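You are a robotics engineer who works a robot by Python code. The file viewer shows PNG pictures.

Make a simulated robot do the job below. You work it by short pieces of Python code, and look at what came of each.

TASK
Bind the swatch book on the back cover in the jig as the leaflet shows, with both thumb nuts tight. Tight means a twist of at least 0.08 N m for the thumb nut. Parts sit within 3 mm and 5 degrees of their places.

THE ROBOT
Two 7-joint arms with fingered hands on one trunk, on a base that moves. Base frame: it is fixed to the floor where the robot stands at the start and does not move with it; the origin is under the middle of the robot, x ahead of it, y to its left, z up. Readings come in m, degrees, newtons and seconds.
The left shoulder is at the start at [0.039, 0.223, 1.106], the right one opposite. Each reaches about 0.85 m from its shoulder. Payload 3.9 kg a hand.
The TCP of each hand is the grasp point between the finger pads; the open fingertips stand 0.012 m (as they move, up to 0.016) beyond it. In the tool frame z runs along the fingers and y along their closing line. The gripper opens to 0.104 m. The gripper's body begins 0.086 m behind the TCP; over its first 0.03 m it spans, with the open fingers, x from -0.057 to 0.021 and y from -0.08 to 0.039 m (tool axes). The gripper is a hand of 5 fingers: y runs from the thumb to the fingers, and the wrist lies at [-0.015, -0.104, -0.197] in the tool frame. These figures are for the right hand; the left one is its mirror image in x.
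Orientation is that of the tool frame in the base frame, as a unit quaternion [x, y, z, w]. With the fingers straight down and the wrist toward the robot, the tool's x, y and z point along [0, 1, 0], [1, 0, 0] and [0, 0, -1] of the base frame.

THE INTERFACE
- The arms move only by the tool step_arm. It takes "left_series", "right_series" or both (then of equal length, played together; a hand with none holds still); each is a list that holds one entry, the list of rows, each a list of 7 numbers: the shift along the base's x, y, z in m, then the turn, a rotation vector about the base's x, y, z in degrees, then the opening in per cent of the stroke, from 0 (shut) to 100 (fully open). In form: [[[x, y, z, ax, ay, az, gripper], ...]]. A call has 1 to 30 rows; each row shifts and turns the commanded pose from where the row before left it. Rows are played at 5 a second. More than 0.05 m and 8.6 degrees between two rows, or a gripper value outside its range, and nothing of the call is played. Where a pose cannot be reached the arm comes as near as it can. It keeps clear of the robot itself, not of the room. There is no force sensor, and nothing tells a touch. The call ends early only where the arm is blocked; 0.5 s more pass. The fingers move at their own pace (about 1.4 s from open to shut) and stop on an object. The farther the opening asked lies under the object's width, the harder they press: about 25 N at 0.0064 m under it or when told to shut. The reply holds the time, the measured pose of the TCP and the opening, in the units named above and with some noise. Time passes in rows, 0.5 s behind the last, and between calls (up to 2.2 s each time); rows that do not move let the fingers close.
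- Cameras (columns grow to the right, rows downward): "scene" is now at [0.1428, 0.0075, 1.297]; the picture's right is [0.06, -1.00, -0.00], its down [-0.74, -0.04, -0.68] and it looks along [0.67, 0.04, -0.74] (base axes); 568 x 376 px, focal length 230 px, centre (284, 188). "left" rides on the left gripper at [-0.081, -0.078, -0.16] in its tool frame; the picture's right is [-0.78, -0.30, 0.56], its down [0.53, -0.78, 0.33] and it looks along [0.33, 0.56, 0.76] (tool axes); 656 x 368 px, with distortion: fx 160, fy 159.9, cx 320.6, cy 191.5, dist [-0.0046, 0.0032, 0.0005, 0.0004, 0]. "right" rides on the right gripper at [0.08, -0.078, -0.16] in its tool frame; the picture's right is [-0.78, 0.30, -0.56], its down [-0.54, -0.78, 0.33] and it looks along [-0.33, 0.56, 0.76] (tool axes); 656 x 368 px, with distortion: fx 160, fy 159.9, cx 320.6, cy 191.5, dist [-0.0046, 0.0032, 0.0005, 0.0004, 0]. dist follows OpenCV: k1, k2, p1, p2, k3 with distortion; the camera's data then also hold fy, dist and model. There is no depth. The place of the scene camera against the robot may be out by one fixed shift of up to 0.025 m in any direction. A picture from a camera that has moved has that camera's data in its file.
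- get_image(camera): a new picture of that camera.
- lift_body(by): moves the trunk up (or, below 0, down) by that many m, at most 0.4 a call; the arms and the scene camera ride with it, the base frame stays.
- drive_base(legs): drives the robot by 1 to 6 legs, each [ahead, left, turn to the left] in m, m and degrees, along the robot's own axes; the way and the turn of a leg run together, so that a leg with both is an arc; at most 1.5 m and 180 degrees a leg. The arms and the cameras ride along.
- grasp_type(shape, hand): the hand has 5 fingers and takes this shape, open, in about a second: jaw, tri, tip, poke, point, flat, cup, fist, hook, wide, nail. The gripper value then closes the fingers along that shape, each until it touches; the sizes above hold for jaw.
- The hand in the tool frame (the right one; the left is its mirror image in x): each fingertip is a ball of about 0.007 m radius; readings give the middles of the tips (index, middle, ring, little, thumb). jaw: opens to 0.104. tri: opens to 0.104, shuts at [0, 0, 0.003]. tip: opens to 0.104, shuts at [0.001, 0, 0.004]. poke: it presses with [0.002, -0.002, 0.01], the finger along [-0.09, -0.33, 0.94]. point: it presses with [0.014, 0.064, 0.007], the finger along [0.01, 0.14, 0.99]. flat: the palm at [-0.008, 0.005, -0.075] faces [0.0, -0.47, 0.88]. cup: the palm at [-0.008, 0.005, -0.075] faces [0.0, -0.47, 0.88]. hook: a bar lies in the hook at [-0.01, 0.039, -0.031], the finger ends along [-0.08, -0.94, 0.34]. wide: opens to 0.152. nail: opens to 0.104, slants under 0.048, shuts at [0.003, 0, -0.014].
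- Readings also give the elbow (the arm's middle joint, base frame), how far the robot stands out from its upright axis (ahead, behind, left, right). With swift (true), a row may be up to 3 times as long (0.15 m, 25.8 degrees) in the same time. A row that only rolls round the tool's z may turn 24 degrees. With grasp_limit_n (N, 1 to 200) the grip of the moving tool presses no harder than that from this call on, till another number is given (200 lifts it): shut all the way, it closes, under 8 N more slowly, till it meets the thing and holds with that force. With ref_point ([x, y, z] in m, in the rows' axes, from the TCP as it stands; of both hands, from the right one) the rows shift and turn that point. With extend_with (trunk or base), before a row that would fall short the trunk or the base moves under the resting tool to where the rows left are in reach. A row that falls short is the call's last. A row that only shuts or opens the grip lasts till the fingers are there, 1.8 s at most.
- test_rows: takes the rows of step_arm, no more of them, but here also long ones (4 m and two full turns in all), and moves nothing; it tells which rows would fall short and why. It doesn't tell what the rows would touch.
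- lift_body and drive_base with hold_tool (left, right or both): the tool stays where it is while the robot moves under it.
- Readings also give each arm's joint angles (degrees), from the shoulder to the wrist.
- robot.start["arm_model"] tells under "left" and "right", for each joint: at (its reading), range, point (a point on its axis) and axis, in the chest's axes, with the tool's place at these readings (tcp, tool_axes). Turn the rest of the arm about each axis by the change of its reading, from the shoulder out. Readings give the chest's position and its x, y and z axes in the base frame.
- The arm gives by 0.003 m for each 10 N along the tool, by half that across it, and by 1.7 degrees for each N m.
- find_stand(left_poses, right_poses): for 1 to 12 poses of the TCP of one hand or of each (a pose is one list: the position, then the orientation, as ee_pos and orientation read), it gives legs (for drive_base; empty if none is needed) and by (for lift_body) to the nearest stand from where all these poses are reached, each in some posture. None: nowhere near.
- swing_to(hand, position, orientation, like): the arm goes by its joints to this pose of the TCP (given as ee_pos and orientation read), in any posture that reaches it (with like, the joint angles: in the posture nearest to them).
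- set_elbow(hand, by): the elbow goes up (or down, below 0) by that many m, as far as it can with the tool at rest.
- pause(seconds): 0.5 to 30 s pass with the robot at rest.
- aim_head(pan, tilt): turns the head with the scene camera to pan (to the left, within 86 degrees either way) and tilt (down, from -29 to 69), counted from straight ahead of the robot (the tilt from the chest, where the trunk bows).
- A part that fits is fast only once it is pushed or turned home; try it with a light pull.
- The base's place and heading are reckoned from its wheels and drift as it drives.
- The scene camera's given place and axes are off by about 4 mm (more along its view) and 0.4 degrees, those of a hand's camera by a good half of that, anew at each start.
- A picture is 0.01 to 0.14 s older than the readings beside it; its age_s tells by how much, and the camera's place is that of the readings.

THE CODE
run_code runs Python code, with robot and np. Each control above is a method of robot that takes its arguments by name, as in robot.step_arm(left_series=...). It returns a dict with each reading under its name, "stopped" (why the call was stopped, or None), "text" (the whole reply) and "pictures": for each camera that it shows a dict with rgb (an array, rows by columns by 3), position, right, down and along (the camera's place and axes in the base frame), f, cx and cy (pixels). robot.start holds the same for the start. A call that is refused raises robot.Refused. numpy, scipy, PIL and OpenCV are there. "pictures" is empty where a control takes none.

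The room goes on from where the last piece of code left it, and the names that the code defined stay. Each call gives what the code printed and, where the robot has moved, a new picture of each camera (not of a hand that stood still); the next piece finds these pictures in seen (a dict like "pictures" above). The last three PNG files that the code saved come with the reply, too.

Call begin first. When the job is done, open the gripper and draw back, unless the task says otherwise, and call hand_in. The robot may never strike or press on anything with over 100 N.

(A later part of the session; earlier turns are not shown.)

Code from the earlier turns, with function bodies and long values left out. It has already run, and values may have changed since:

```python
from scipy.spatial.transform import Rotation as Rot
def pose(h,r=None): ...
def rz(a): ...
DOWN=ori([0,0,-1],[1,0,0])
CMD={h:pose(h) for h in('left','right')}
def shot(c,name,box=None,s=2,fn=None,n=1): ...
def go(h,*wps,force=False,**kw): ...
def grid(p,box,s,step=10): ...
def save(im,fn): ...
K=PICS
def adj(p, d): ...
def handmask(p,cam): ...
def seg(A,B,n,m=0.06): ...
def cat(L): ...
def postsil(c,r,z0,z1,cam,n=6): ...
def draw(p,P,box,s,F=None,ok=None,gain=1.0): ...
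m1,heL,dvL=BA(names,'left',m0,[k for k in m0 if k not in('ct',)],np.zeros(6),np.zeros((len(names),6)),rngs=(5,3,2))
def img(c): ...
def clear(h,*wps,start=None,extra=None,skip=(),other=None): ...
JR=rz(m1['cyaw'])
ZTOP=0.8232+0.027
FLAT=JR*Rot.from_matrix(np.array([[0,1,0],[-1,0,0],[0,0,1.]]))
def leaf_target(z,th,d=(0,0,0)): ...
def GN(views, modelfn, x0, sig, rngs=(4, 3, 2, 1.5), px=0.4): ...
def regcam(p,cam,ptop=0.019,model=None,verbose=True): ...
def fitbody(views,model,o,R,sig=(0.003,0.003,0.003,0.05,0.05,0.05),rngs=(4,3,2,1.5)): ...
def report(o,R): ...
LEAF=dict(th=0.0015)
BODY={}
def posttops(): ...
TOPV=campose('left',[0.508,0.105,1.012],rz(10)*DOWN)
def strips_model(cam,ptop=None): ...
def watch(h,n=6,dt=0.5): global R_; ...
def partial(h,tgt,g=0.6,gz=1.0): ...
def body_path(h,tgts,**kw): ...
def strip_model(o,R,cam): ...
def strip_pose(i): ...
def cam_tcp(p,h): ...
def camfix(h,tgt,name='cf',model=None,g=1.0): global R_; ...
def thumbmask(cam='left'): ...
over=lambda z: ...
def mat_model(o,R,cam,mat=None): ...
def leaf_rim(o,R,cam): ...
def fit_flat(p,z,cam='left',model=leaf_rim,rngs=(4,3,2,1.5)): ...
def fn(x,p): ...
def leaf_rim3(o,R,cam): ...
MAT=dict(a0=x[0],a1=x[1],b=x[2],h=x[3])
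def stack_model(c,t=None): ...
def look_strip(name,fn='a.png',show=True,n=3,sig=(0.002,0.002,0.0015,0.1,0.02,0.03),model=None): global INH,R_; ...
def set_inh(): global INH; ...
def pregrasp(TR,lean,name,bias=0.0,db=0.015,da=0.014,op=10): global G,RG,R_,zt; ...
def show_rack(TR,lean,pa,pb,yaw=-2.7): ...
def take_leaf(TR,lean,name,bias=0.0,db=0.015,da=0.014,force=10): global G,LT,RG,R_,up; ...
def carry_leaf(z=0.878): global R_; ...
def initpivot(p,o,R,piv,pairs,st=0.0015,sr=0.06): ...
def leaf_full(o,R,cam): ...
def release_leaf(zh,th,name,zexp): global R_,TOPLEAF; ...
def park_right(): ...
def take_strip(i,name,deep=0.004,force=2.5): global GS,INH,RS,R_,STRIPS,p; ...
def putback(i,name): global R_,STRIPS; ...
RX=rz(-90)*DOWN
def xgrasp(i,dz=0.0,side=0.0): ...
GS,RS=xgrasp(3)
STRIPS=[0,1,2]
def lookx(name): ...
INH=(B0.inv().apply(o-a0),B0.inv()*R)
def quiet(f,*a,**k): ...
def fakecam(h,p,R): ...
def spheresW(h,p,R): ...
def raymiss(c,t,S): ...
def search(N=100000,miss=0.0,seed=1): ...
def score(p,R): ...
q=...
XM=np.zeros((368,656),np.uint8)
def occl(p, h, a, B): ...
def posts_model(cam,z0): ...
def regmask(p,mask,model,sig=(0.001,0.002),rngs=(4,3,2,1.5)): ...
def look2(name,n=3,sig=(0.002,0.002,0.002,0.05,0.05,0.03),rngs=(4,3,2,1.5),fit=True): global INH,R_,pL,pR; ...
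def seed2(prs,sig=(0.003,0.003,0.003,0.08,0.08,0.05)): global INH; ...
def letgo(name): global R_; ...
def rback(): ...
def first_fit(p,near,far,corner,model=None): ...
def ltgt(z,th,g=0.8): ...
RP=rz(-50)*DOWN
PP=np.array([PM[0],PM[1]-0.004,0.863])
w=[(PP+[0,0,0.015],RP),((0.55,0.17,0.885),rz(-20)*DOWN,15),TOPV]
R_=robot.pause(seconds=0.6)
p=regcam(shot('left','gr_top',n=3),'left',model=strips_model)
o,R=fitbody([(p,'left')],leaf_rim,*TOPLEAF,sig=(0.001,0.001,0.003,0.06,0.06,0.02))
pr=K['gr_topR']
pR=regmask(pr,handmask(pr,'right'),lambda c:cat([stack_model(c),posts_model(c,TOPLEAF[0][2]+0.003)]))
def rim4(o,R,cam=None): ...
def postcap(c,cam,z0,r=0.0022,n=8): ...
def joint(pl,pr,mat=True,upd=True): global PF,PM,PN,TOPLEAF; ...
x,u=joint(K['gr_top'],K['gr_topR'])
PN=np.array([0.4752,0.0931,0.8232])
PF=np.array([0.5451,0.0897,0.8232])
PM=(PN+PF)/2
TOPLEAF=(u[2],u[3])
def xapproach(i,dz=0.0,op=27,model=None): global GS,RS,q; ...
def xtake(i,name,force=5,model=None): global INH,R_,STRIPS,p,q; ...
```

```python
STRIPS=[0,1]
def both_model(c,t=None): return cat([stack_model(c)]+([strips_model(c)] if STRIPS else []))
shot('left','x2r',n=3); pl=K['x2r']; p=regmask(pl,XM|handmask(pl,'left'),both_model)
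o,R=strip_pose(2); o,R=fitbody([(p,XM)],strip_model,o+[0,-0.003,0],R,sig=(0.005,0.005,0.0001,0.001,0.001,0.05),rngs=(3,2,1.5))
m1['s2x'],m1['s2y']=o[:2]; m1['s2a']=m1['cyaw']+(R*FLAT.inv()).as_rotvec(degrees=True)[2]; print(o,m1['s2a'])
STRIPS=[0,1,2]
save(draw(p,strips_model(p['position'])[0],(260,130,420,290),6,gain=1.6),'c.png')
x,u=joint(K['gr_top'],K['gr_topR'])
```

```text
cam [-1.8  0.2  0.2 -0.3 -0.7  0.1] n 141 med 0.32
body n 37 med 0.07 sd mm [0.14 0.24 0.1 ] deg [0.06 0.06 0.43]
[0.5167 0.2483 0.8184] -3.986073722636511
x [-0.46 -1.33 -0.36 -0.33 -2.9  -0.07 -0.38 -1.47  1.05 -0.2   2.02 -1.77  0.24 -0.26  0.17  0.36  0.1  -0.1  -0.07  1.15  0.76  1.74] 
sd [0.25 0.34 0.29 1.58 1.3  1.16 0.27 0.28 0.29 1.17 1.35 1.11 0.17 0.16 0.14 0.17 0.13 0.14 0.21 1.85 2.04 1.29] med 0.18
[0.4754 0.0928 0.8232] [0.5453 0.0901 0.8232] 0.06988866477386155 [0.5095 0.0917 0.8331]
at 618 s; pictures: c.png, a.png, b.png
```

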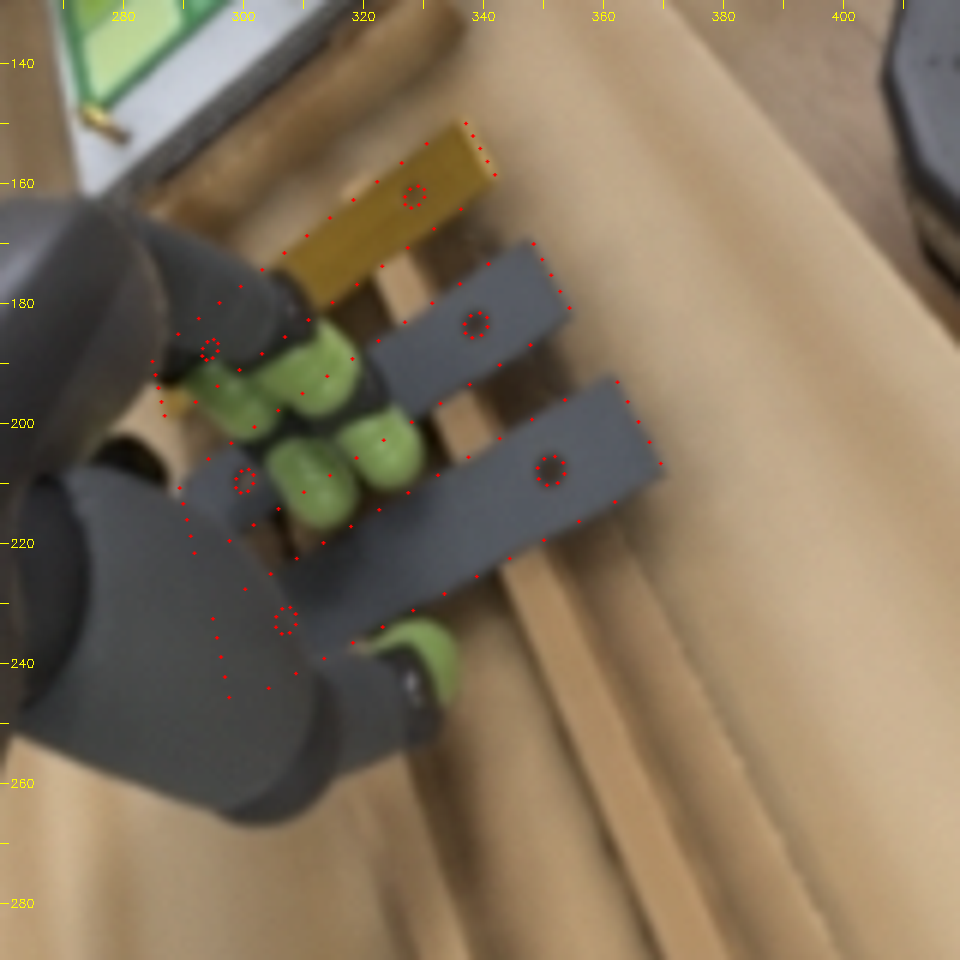

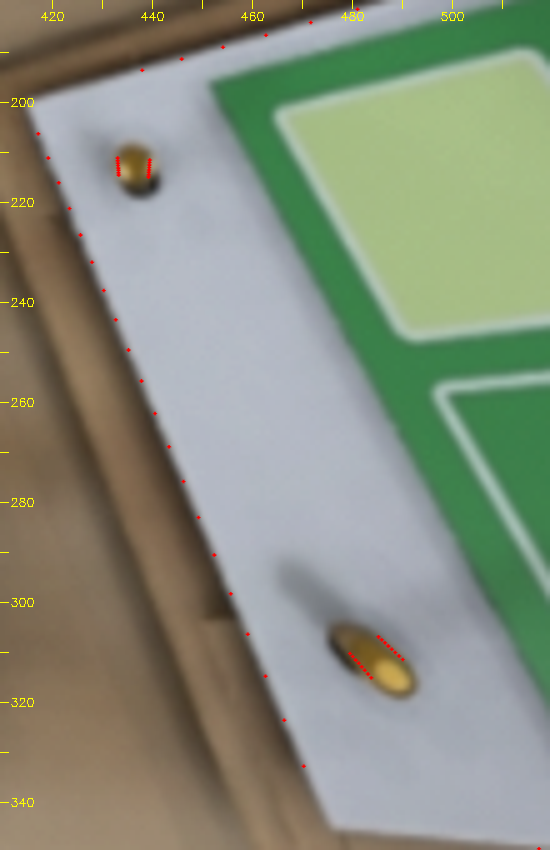

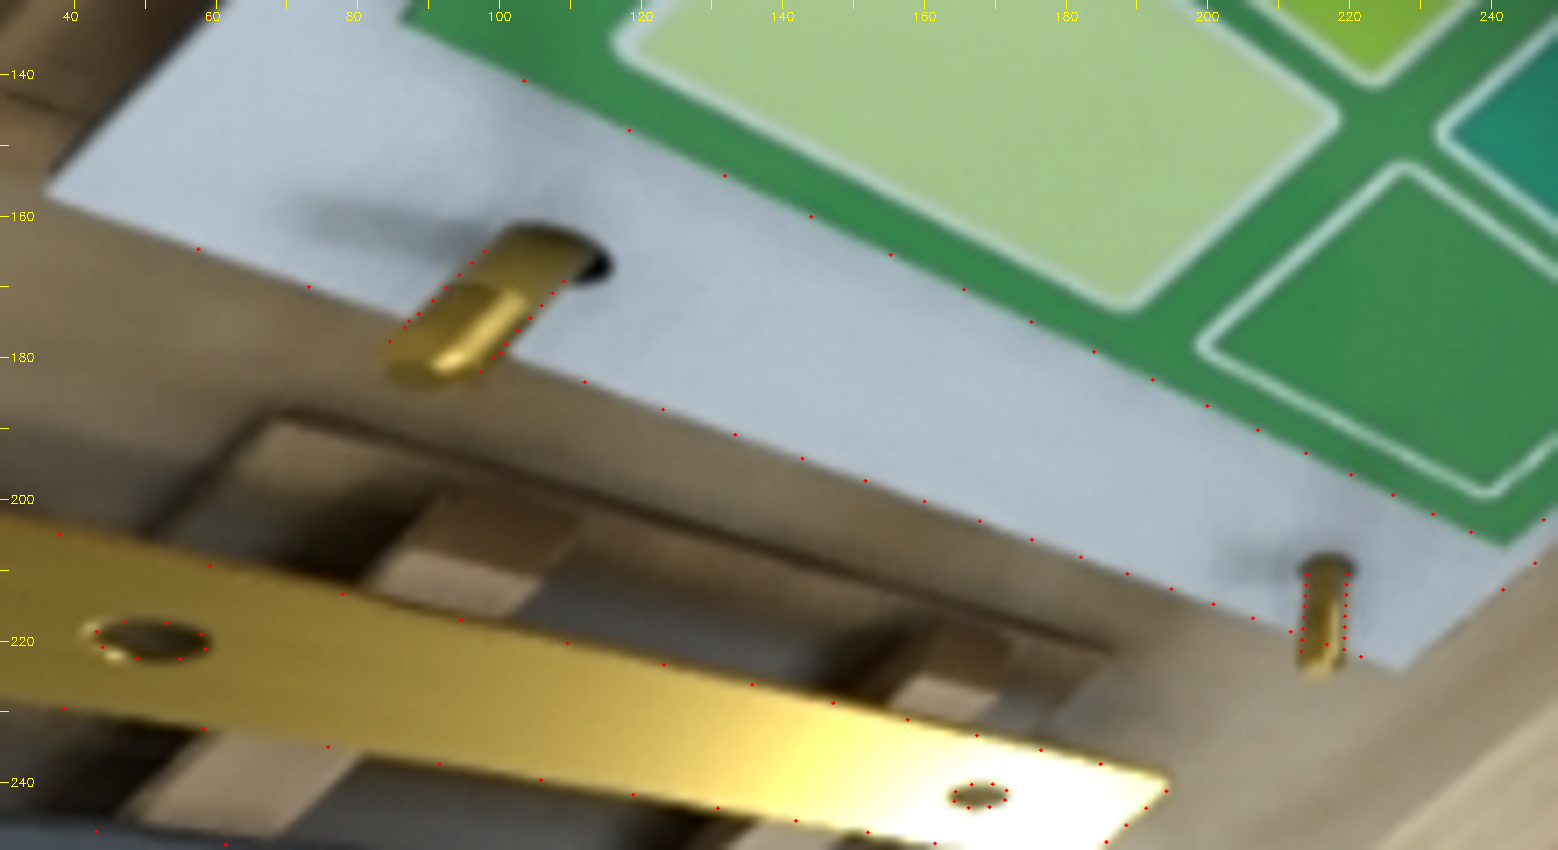

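```python
PN=np.array([0.4753,0.0930,0.8232]); PF=np.array([0.5452,0.0897,0.8232]); PM=(PN+PF)/2
def xslide(i,side,dist=0.02,dz=0.0047,name='sl',model=None):
    global R_,q,STRIPS
    o,R=strip_pose(i); RG=rz(-2.9)*RX
    f=o+RG.apply([0,0.02,0]); xr=0.5193+(f[1]-0.275)*0.052-0.0005
    g=o+RG.apply([xr-f[0],side,0]); g[2]=m1['sz']-0.001+0.0037+dz
    go('left',(g+[0,0,0.009],RG,27),step=0.004,quiet=True); q=camfix('left',(g+[0,0,0.009],RG),g=0.7,model=model)
    go('left',(g+[0,0,0.002],RG),step=0.003,quiet=True); q=camfix('left',(g+[0,0,0.002],RG),g=0.7,model=model)
    go('left',(g,RG),step=0.002,quiet=True)
    e=g+RG.apply([0,-dist,0]); go('left',(e,RG),step=0.003,quiet=True)
    e2=e+RG.apply([0,0.002,0]); go('left',(e2,RG),(e2+[0,0,0.014],RG),step=0.004,quiet=True); R_=robot.pause(seconds=0.5)
    S0=STRIPS; STRIPS=[k for k in STRIPS if k!=i]
    shot('left',name,n=3); pl=K[name]; p=regmask(pl,XM|handmask(pl,'left'),model or both_model); STRIPS=S0
    o,R=fitbody([(p,XM)],strip_model,o+RG.apply([0,-(dist-0.0015),0]),rz(-2.9-m1['cyaw'])*FLAT,sig=(0.005,0.005,0.0001,0.001,0.001,0.05),rngs=(4,3,2,1.5))
    m1[f's{i}x'],m1[f's{i}y']=o[:2]; m1[f's{i}a']=m1['cyaw']+(R*FLAT.inv()).as_rotvec(degrees=True)[2]; print(o,m1[f's{i}a'])
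    save(draw(p,strips_model(p['position'])[0],(260,130,420,290),6,gain=1.6),'a.png')
xslide(2,-0.0017,name='sl2')
```

```text
cam [-0.9  0.8  0.5 -0.1 -0.2  1.4] n 64 med 0.15
cam tcp err [-0.1  0.4  0.5] [ 0.2 -0.   0.1]
cam [-1.2  0.9  0.2 -0.2 -0.6  1.1] n 62 med 0.15
cam tcp err [-0.6 -0.1 -0. ] [-0.3  0.1  0.1]
cam [-1.1 -0.4  1.  -2.5  1.  -0.3] n 147 med 0.24
body n 46 med 0.12 sd mm [0.14 0.14 0.1 ] deg [0.06 0.06 0.27]
[0.5178 0.2687 0.8184] -2.8732185916632713
at 625 s; pictures: scene, left, a.png
```

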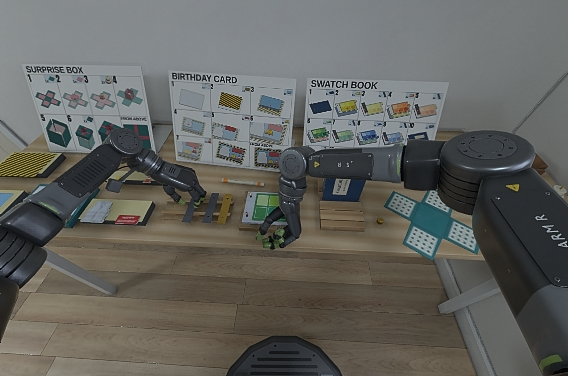

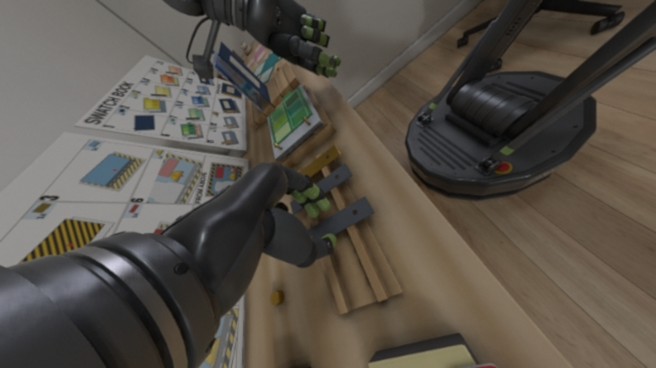

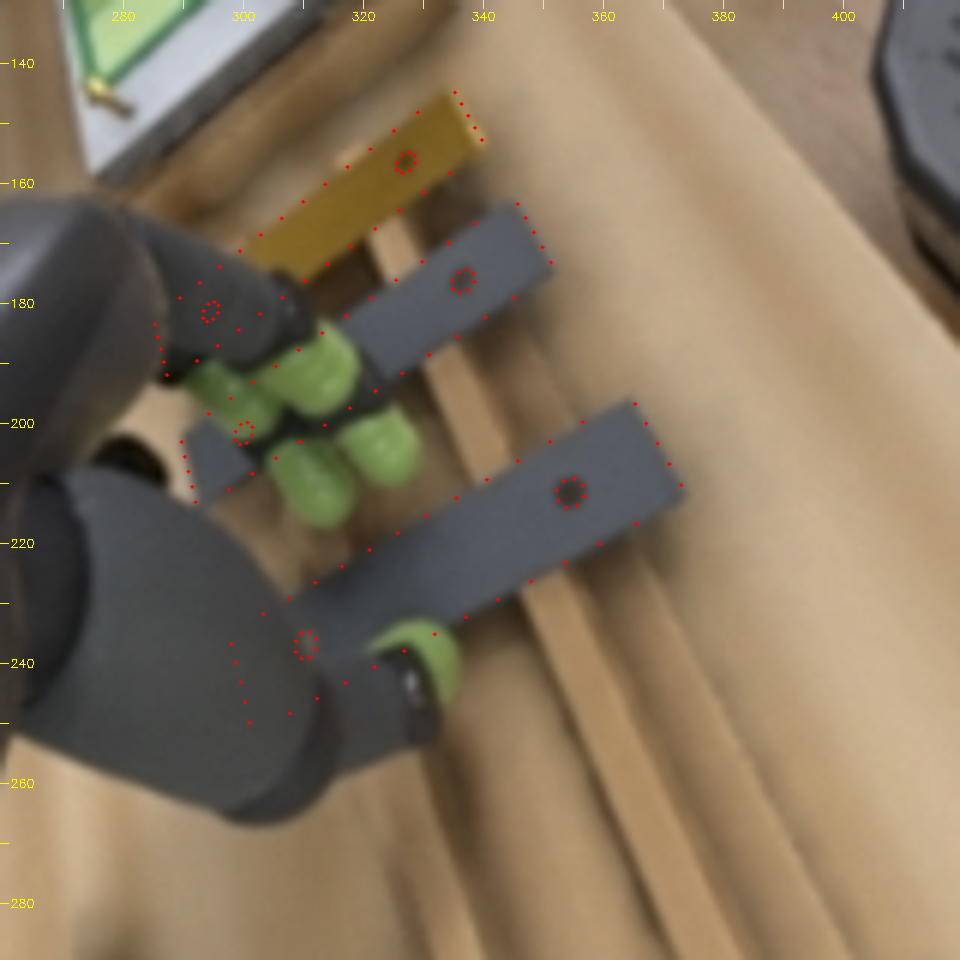

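```python
GS,RS=xgrasp(2,0.0005)
go('left',(GS+[0,0,0.012],RS,28),step=0.004,quiet=True); q=camfix('left',(GS+[0,0,0.012],RS),g=0.7)
xtake(2,'x2')
```

```text
cam [-0.8  0.5  0.8  0.4  0.1  2.3] n 68 med 0.2
cam tcp err [ 0.4 -0.4 -0.6] [ 0.1  0.1 -0. ]
cam [-1.5  0.5  0.8  0.3 -1.1  1.1] n 64 med 0.16
cam tcp err [ 0.1  0.1 -0.2] [0.1 0.1 0. ]
[ -9.1  15.4   5.    9.7  17.4   3.5  -0.1 -18.2   2.3] 0.0197
[ -9.1  15.4   5.    9.7  17.4   3.5  -0.1 -18.2   2.3] 0.0197
cam [-0.1  0.3 -0.2  0.4  0.1  0.8] n 47 med 0.22
[-0.0002  0.0011  0.0013]
[ -9.1  15.4   5.    9.7  17.4   3.5  -0.1 -18.2   2.3] 0.0197
[ -9.1  15.4   5.    9.7  17.4   3.5  -0.1 -18.2   2.3] 0.0197
[ -9.1  15.4   5.    9.7  17.4   3.5  -0.1 -18.2   2.3] 0.0197
cam [-0.6 -0.4 -0.4  0.9 -0.6  0.6] n 48 med 0.2
[-0.0004  0.0011  0.0045]
at 633 s; pictures: scene, left, a.png
```

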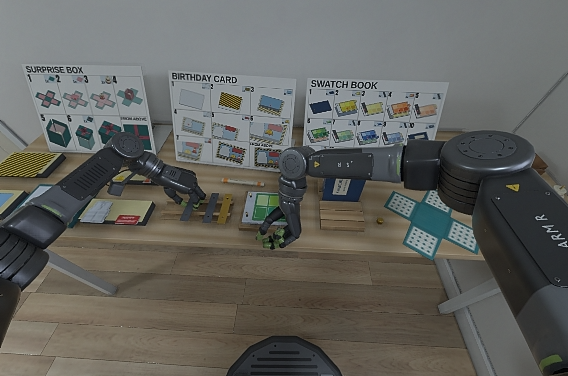

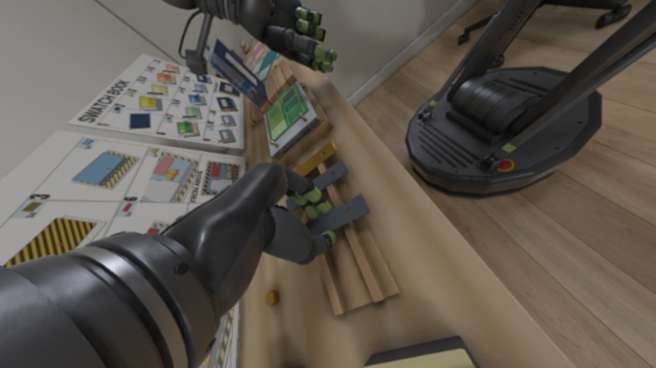

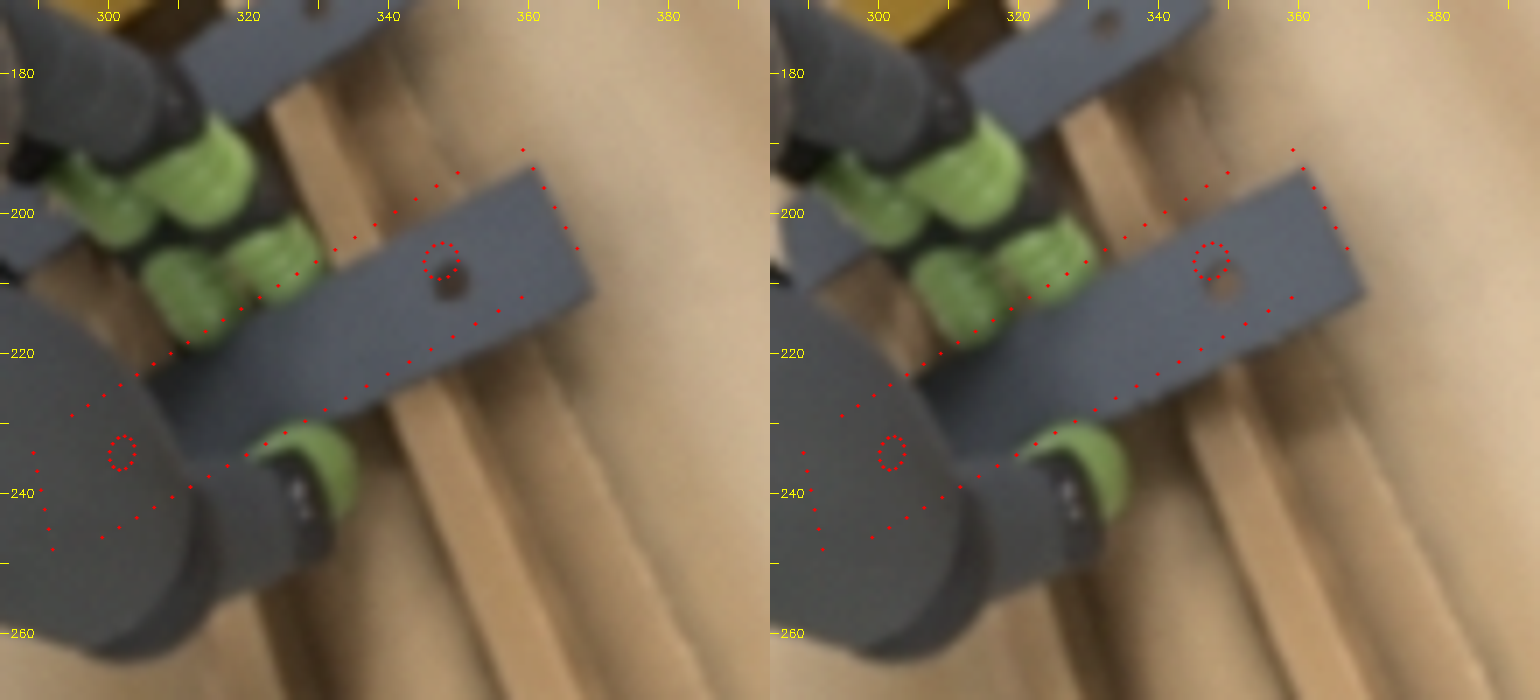

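```python
def seedL(p,hole,cR,cL):
    global pL
    pL=p; a,B=cam_tcp(p,'left'); BODY['left']=(a+B.apply(INH[0]),B*INH[1])
    quiet(seed2,[(p,(0,-0.035,-0.0005),hole),(p,(-0.012,-0.055,0),cL),(p,(0.012,-0.055,0),cR)],sig=(0.002,0.001,0.0005,0.01,0.01,0.2))
    print(INH[0],(INH[1]*FLAT.inv()*JR*RX).as_rotvec(degrees=True))
def xcarry():
    global R_
    a,B=CMD['left']; BODY['left']=(a+B.apply(INH[0]),B*INH[1])
    go('left',(a+[0,0,0.05],B),step=0.008,quiet=True); BODY['left']=(BODY['left'][0]+[0,0,0.05],BODY['left'][1])
    body_path('left',[leaf_target(0.875,0),leaf_target(ZTOP+0.014,0)],step=0.012,ang=2)
    R_=robot.pause(seconds=0.3)
seedL(p,(349,210.2),(361,193.3),(369.6,211.5))
xcarry(); look2('x2d',fit=False)
```

```text
[-0.0005  0.0001  0.0047] [ 0.119  -0.1822  5.2374]
left [0.5098 0.0953 0.8673] y [ 0.041 -0.999  0.005] z [ 0.005 -0.005 -1.   ] op 0.0197 tri [60.4, 32.8, -61.3, 79.2, 91.3, -70.4, -52.9]
   err mm [-1.   3.8 -1.6] deg [-0.2 -0.1 -0.1]
Traceback (most recent call last):
  File "code150", line 14, in <module>
    xcarry(); look2('x2d',fit=False)
    ~~~~~~^^
  File "code150", line 12, in xcarry
    R_=robot.pause(seconds=0.3)
Refused: 0.3 is not a number from 0.5 to 30
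at 639 s; pictures: scene, left
```

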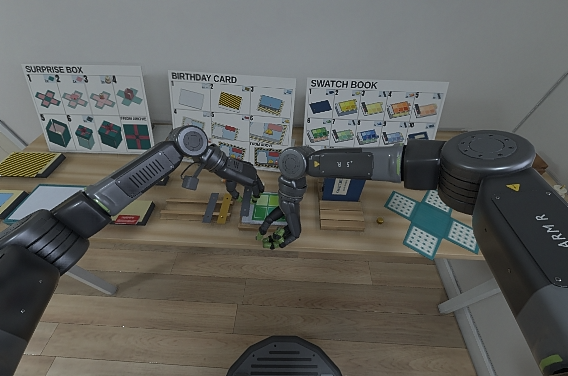

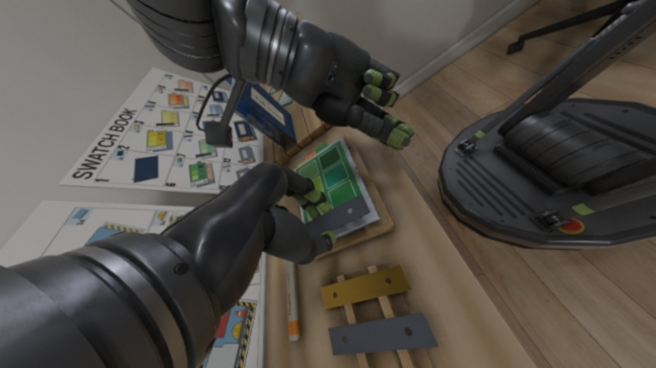

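```python
def xcarry():
    a,B=CMD['left']; BODY['left']=(a+B.apply(INH[0]),B*INH[1])
    go('left',(a+[0,0,0.05],B),step=0.008,quiet=True); BODY['left']=(BODY['left'][0]+[0,0,0.05],BODY['left'][1])
    body_path('left',[leaf_target(0.875,0),leaf_target(ZTOP+0.014,0)],step=0.012,ang=2)
look2('x2d',fit=False)
```

```text
cam [-1.8  0.1  1.6 -0.9 -1.8  0.2] n 149 med 0.19
cam [-0.2 -1.   1.2 -0.   0.8  0.4] n 119 med 0.2
in hand [-0.5  0.1  4.7] [ 0.1 -0.2  5.2] tips z [0.8634 0.865  0.8661]
near hole - post xy mm [-0.45  0.91] z above top 13.46
far hole - post xy mm [-0.43  0.8 ] z above top 13.62
rel flat rotvec [ 0.01 -0.13 -0.05]
at 639 s; pictures: scene, a.png, b.png
```

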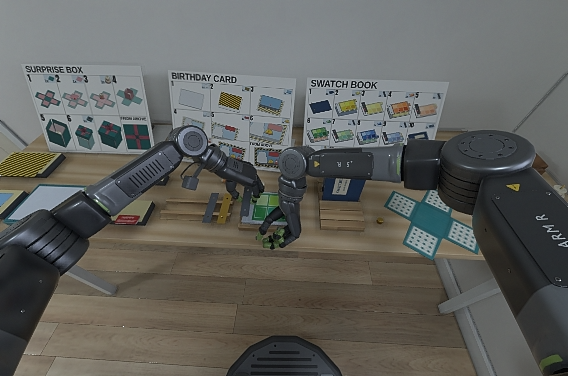

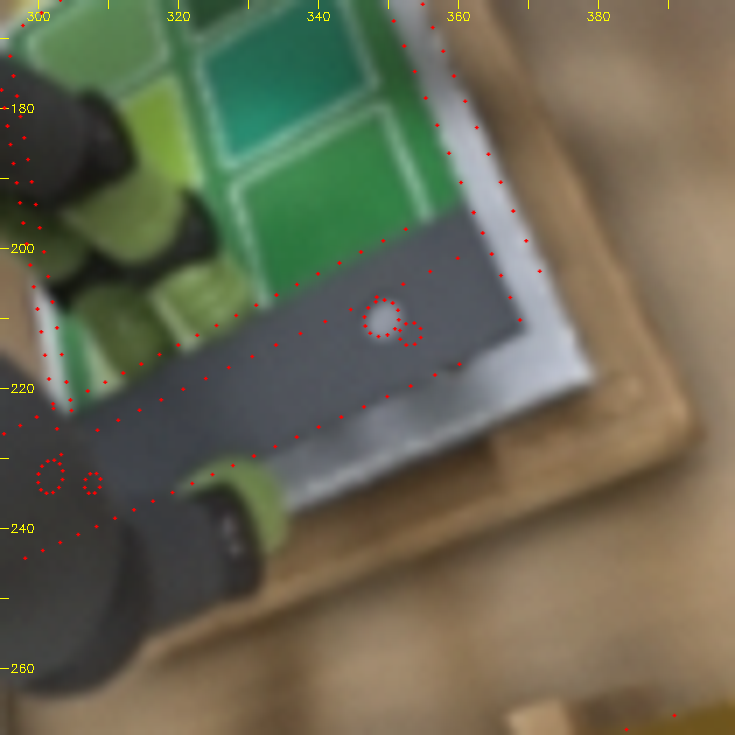

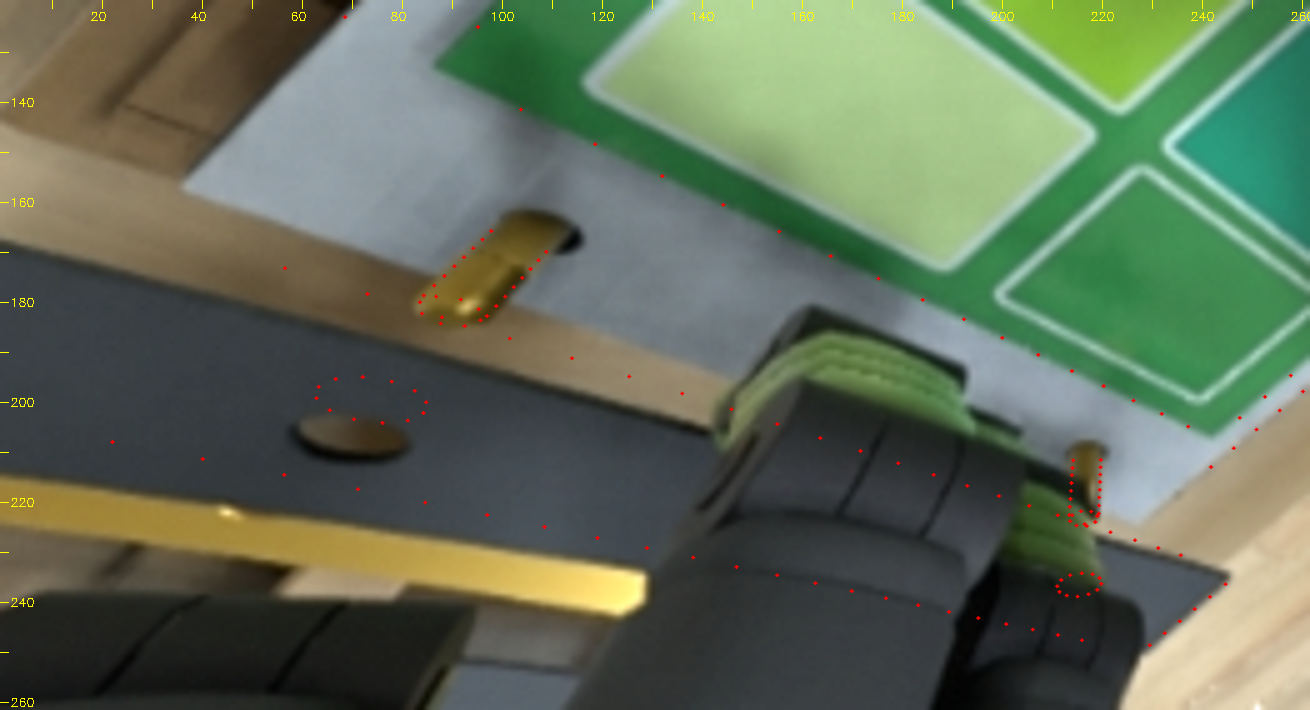

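```python
seed2([(pR,(0,0.035,-0.0005),(70,207)),(pR,(0.012,-0.055,0),(245.6,234.5)),(pL,(0,-0.035,-0.0005),(349.2,210.2)),(pL,(-0.012,-0.055,0),(369.6,211.5)),(pL,(0.012,-0.055,0),(361,193.3))])
look2('x2e',rngs=(3,2,1.5))
def xt(z,g=0.8):
    o,R=partial('left',leaf_target(z,0),g)
    # keep the roll about the strip's long axis as it is: it is poorly measured
    R0=BODY['left'][1]; rv=JR.inv().apply((R*R0.inv()).as_rotvec()); rv[0]*=0.2
    return o,Rot.from_rotvec(JR.apply(rv))*R0
body_path('left',[xt(ZTOP+0.008,1.0)],step=0.003,quiet=True); look2('x2f',rngs=(3,2,1.5))
body_path('left',[xt(ZTOP+0.0035)],step=0.002,quiet=True); look2('x2g',rngs=(3,2,1.5))
```

```text
[-0.7 -0.6  1.2  0.4  0.5  0.3  0.6 -0.1  0.9 -0.5]
near hole - post xy mm [-1.01  2.  ] z above top 14.35
far hole - post xy mm [-0.93  4.39] z above top 15.33
rel flat rotvec [ 4.74 -0.72  2.03]
cam [-1.8  0.   1.6 -1.  -1.7  0.5] n 149 med 0.18
cam [-0.2 -1.   1.2  0.2  0.7  0.5] n 120 med 0.2
body n 62 med 0.18 sd mm [0.09 0.25 0.25] deg [0.39 0.34 0.44]
in hand [-0.8 -2.1  3.6] [2.2 0.7 3.2] tips z [0.8634 0.865  0.8661]
near hole - post xy mm [-0.89  1.95] z above top 14.06
far hole - post xy mm [-0.8   4.33] z above top 15.2
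rel flat rotvec [ 2.12 -0.89  2.01]
cam [-1.4  0.3  2.2 -1.1 -1.1  0.8] n 145 med 0.17
cam [-0.2 -1.   1.2  0.4  0.7  0.1] n 109 med 0.17
body n 43 med 0.26 sd mm [0.12 0.27 0.31] deg [0.85 0.42 0.51]
in hand [-0.6 -3.1  2.5] [-0.1 -1.9  3. ] tips z [0.8583 0.8582 0.859 ]
near hole - post xy mm [ 0.48 -0.42] z above top 10.76
far hole - post xy mm [0.46 0.1 ] z above top 7.74
rel flat rotvec [-0.81  2.47  0.48]
cam [-1.2  0.7  3.3 -1.1 -1.9 -0.7] n 149 med 0.18
cam [-0.2 -1.   1.2  0.5  0.9  0. ] n 99 med 0.19
body n 44 med 0.24 sd mm [0.1  0.24 0.29] deg [0.64 0.4  0.45]
in hand [-0.7 -1.   2.5] [-1.9 -1.4  3.6] tips z [0.8524 0.8531 0.8537]
near hole - post xy mm [ 0.22 -0.68] z above top 3.85
far hole - post xy mm [ 0.2  -1.55] z above top 3.86
rel flat rotvec [-2.12  0.   -0.67]
at 643 s; pictures: scene, left, a.png, b.png
```

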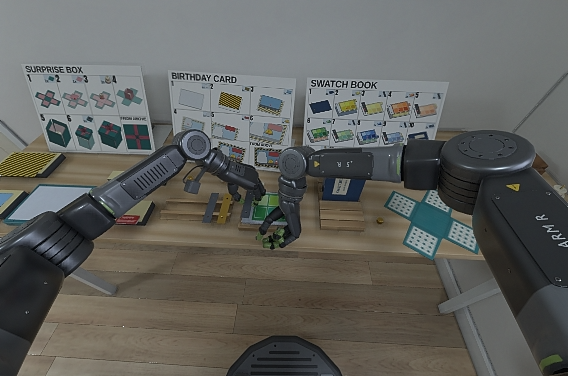

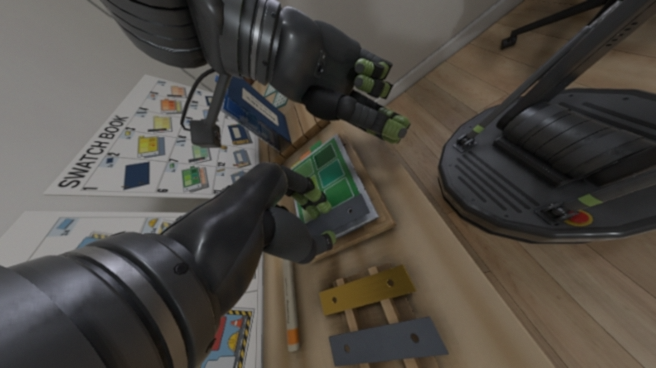

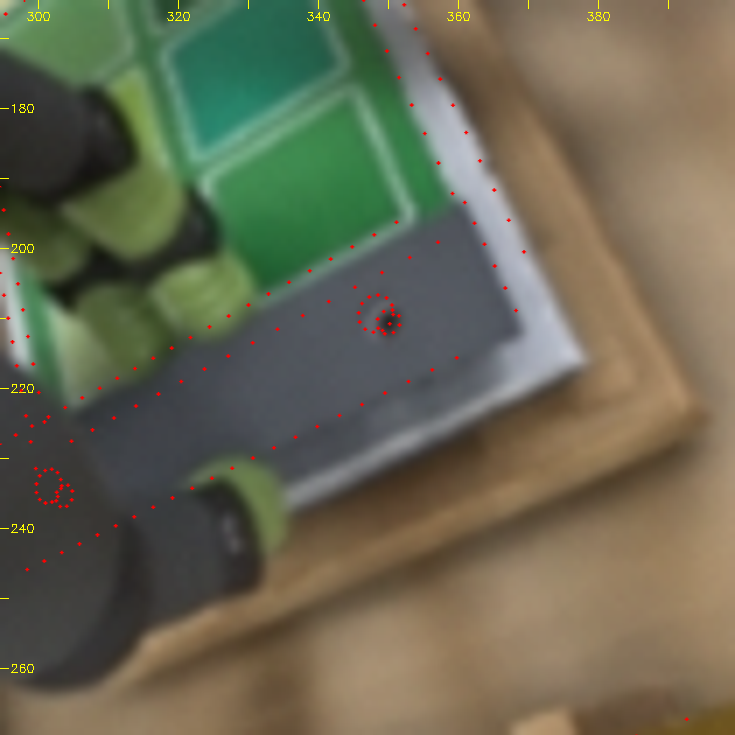

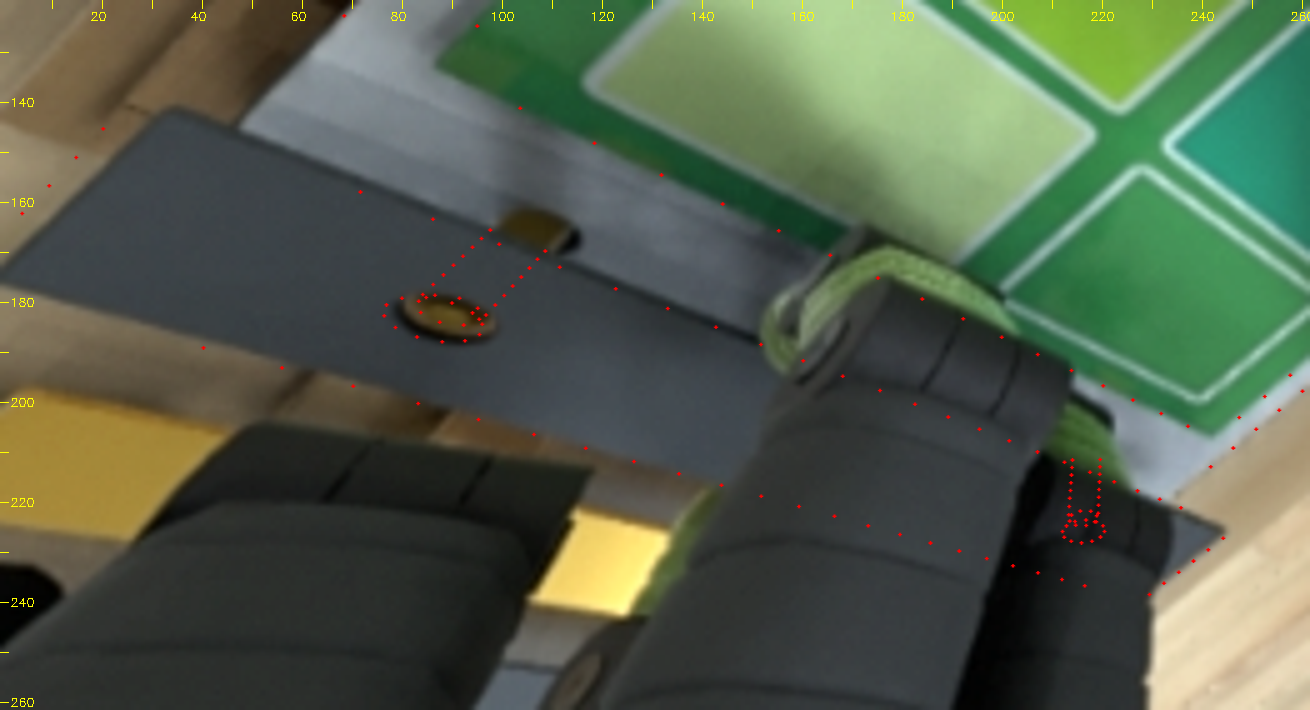

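```python
# refine mat parameters on the green leaf from the two clean views
pl,pr=K['gr_top'],K['gr_topR']; o0,R0=TOPLEAF
keys=['a0','a1','b','h']
def fnm(x,p):
    q=adj(p,x[:6] if p is pl else x[6:12]); o=o0+x[12:15]; R=Rot.from_rotvec(x[15:18])*R0; c=p['position']
    m={k:MAT[k]+x[18+i] for i,k in enumerate(keys)}
    return (q,*cat([rim4(o,R),mat_model(o,R,c,m)]+postcap(PN,c,0.836)+(postcap(PF,c,0.836) if p is pr else [])+[strips_model(c)]))
S0=STRIPS; STRIPS=[0,1]
x,C,e,obs=GN([(pl,'left'),(pr,'right')],fnm,np.zeros(22),[0.001]*3+[0.002]*3+[0.002]*3+[0.003]*3+[0.001,0.001,0.001,0.003,0.003,0.01]+[0.001]*4,(3,2,1.5))
STRIPS=S0
print((x*1000).round(2),(np.sqrt(np.diag(C))*1000).round(2),np.median(np.abs(e)))
MAT={k:MAT[k]+x[18+i] for i,k in enumerate(keys)}; TOPLEAF=(o0+x[12:15],Rot.from_rotvec(x[15:18])*R0); print(MAT)
q,P,_=fnm(x,pr); save(draw(q,P,(0,0,360,262),3.6,gain=1.4),'c.png')
look2('x2h',fit=False)
seed2([(pR,(0,0.035,-0.0005),(89,183.2)),(pR,(0.012,-0.055,0),(244.6,225.3)),(pR,(0.012,0.055,0),(34.3,141)),(pL,(0,-0.035,-0.0005),(349.2,210.2)),(pL,(-0.012,-0.055,0),(369.6,211.5)),(pL,(0.012,-0.055,0),(361,193.3))])
look2('x2i',rngs=(2,1.5))
```

```text
[-0.76 -1.13 -0.08 -0.25 -1.54 -0.77 -0.28 -1.04  1.13  1.38  1.27 -0.41  0.09  0.04 -0.09 -0.33 -0.39  0.5  -0.36  0.57  0.42 -0.57] [0.26 0.3  0.26 1.46 1.39 1.13 0.17 0.32 0.21 1.31 1.04 1.23 0.06 0.1  0.2  1.93 1.95 0.98 0.08 0.11 0.05 0.15] 0.14625024073605092
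{'a0': np.float64(0.01592568424616055), 'a1': np.float64(0.13199825312315558), 'b': np.float64(0.04908420740127646), 'h': np.float64(0.0017074178626809067)}
cam [-1.2  0.7  3.5 -1.7 -1.9 -0.2] n 148 med 0.27
cam [-0.3 -1.2  1.   0.2  1.8 -0.9] n 96 med 0.09
in hand [-0.7 -1.   2.5] [-1.9 -1.4  3.6] tips z [0.852  0.8542 0.8531]
near hole - post xy mm [ 0.13 -1.11] z above top 3.47
far hole - post xy mm [ 0.1  -1.97] z above top 3.49
rel flat rotvec [-2.09 -0.   -0.67]
[ 0.5 -0.1  0.9  0.3 -0.4 -0.2  0.3  1.1 -0.5  0.3  0.5 -0.6]
near hole - post xy mm [-0.25  0.96] z above top 3.27
far hole - post xy mm [-0.29  0.39] z above top 1.18
rel flat rotvec [ 6.14  1.68 -0.53]
cam [-1.3  0.6  3.5 -1.8 -1.8 -0.5] n 147 med 0.24
cam [-0.4 -1.2  1.   0.3  1.9 -0.8] n 97 med 0.1
body n 46 med 0.22 sd mm [0.07 0.2  0.24] deg [0.95 0.33 0.36]
in hand [-1.3 -2.   3.4] [ 5.2 -0.3  2.8] tips z [0.852  0.8542 0.853 ]
near hole - post xy mm [-0.47 -0.78] z above top 1.95
far hole - post xy mm [-0.45 -0.63] z above top 3.15
rel flat rotvec [ 4.96 -0.97  0.2 ]
at 644 s; pictures: scene, c.png, a.png, b.png
```

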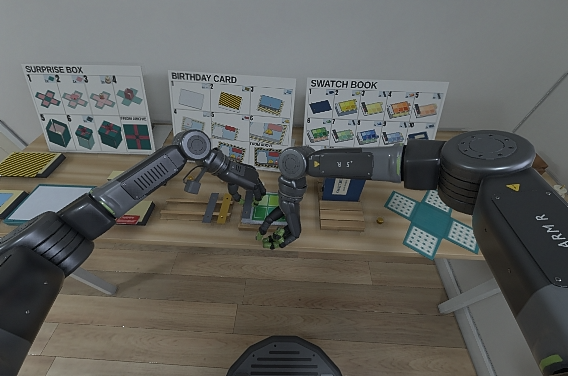

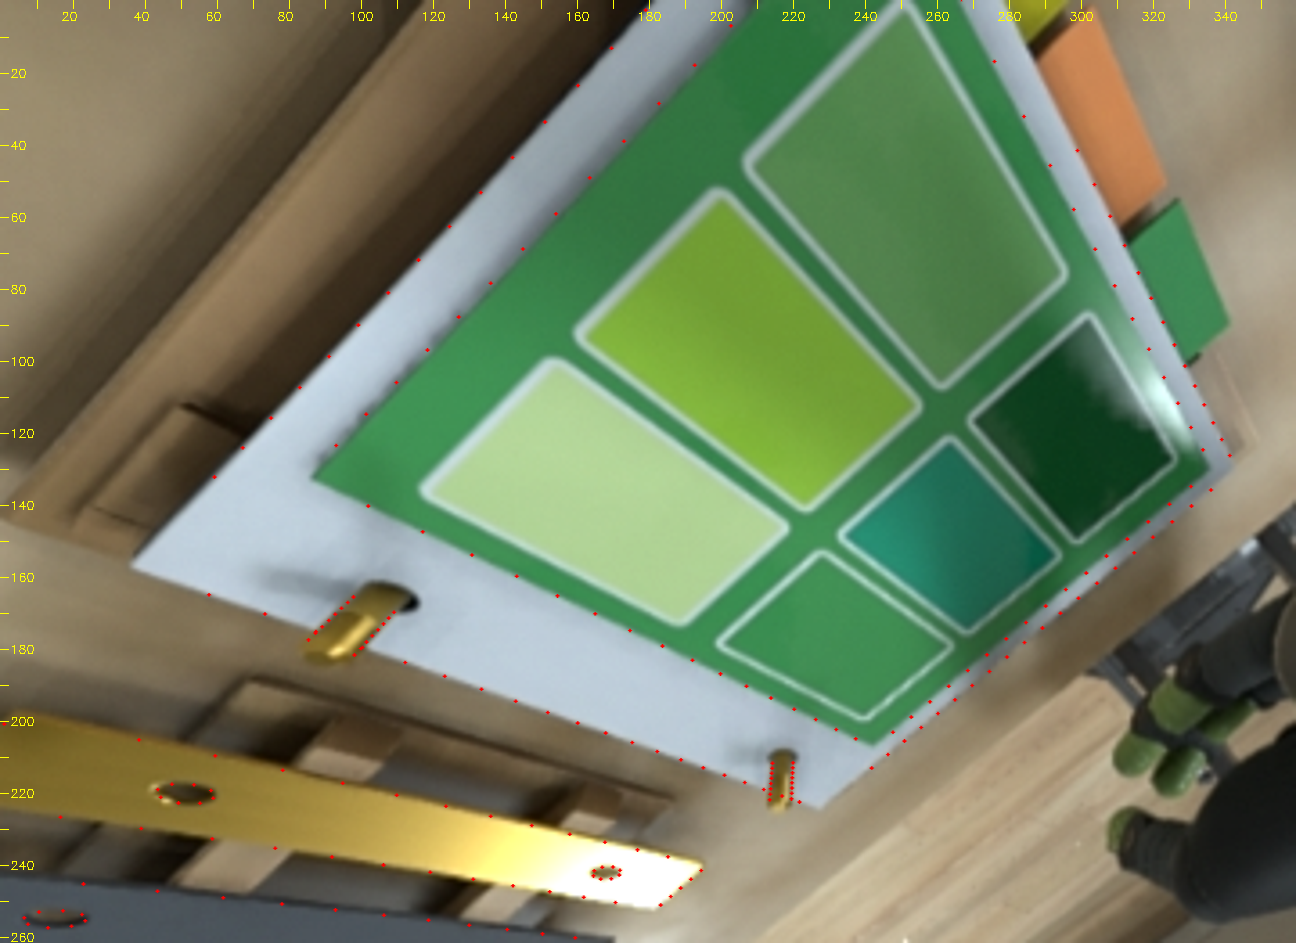

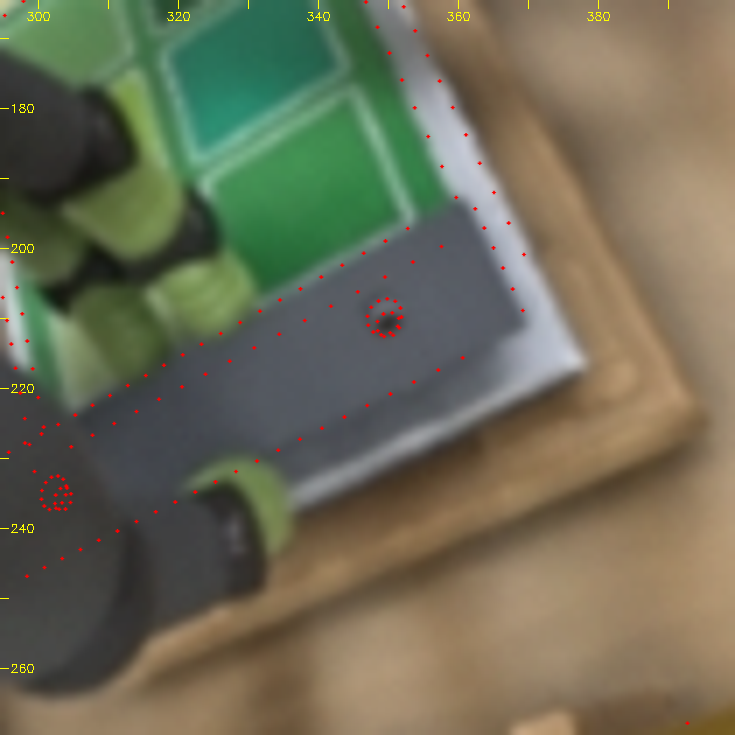

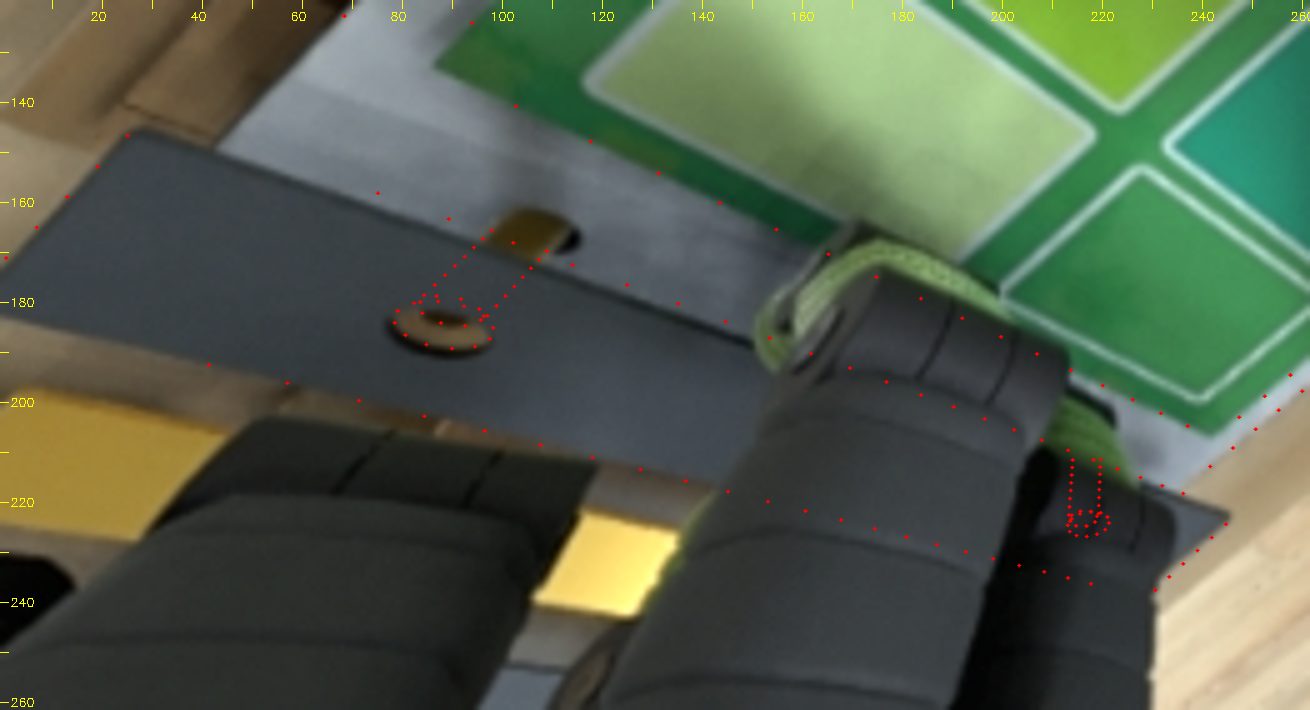

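```python
def wob(n=5,box=(10,130,130,200)):
    global R_
    ims=[]
    for i in range(n):
        R_=robot.pause(seconds=0.5); t=np.array(R_['left_fingertips'])[[0,1,4]]*1000; print(t.ravel().round(1),R_['left_opening'],pose('left')[0])
        q=img('right'); q['rgb']=np.clip(q['rgb']*1.6,0,255).astype(np.uint8); ims.append(grid(q,box,4))
    save(np.vstack([np.hstack(ims[:3]),np.hstack(ims[3:6])]),'a.png')
wob(6)
```

```text
[ -9.   15.8   4.    9.1  16.6   2.3  -1.6 -18.8   3. ] 0.0205 [0.5105 0.0908 0.8549]
[ -9.   15.8   4.    8.7  17.5   4.    0.1 -17.8   2.2] 0.02 [0.5105 0.0908 0.8549]
[ -9.   15.8   4.    8.7  17.5   4.    0.1 -17.8   2.2] 0.02 [0.5105 0.0909 0.8549]
[ -9.   15.8   4.    8.7  17.5   4.    0.1 -17.8   2.2] 0.02 [0.5105 0.0909 0.8549]
[ -9.   15.8   4.    8.7  17.5   4.    0.1 -17.8   2.2] 0.02 [0.5105 0.0908 0.8549]
[ -9.   15.8   4.    8.7  17.5   4.    0.1 -17.8   2.2] 0.02 [0.5105 0.0908 0.8549]
at 647 s; pictures: scene, a.png
```

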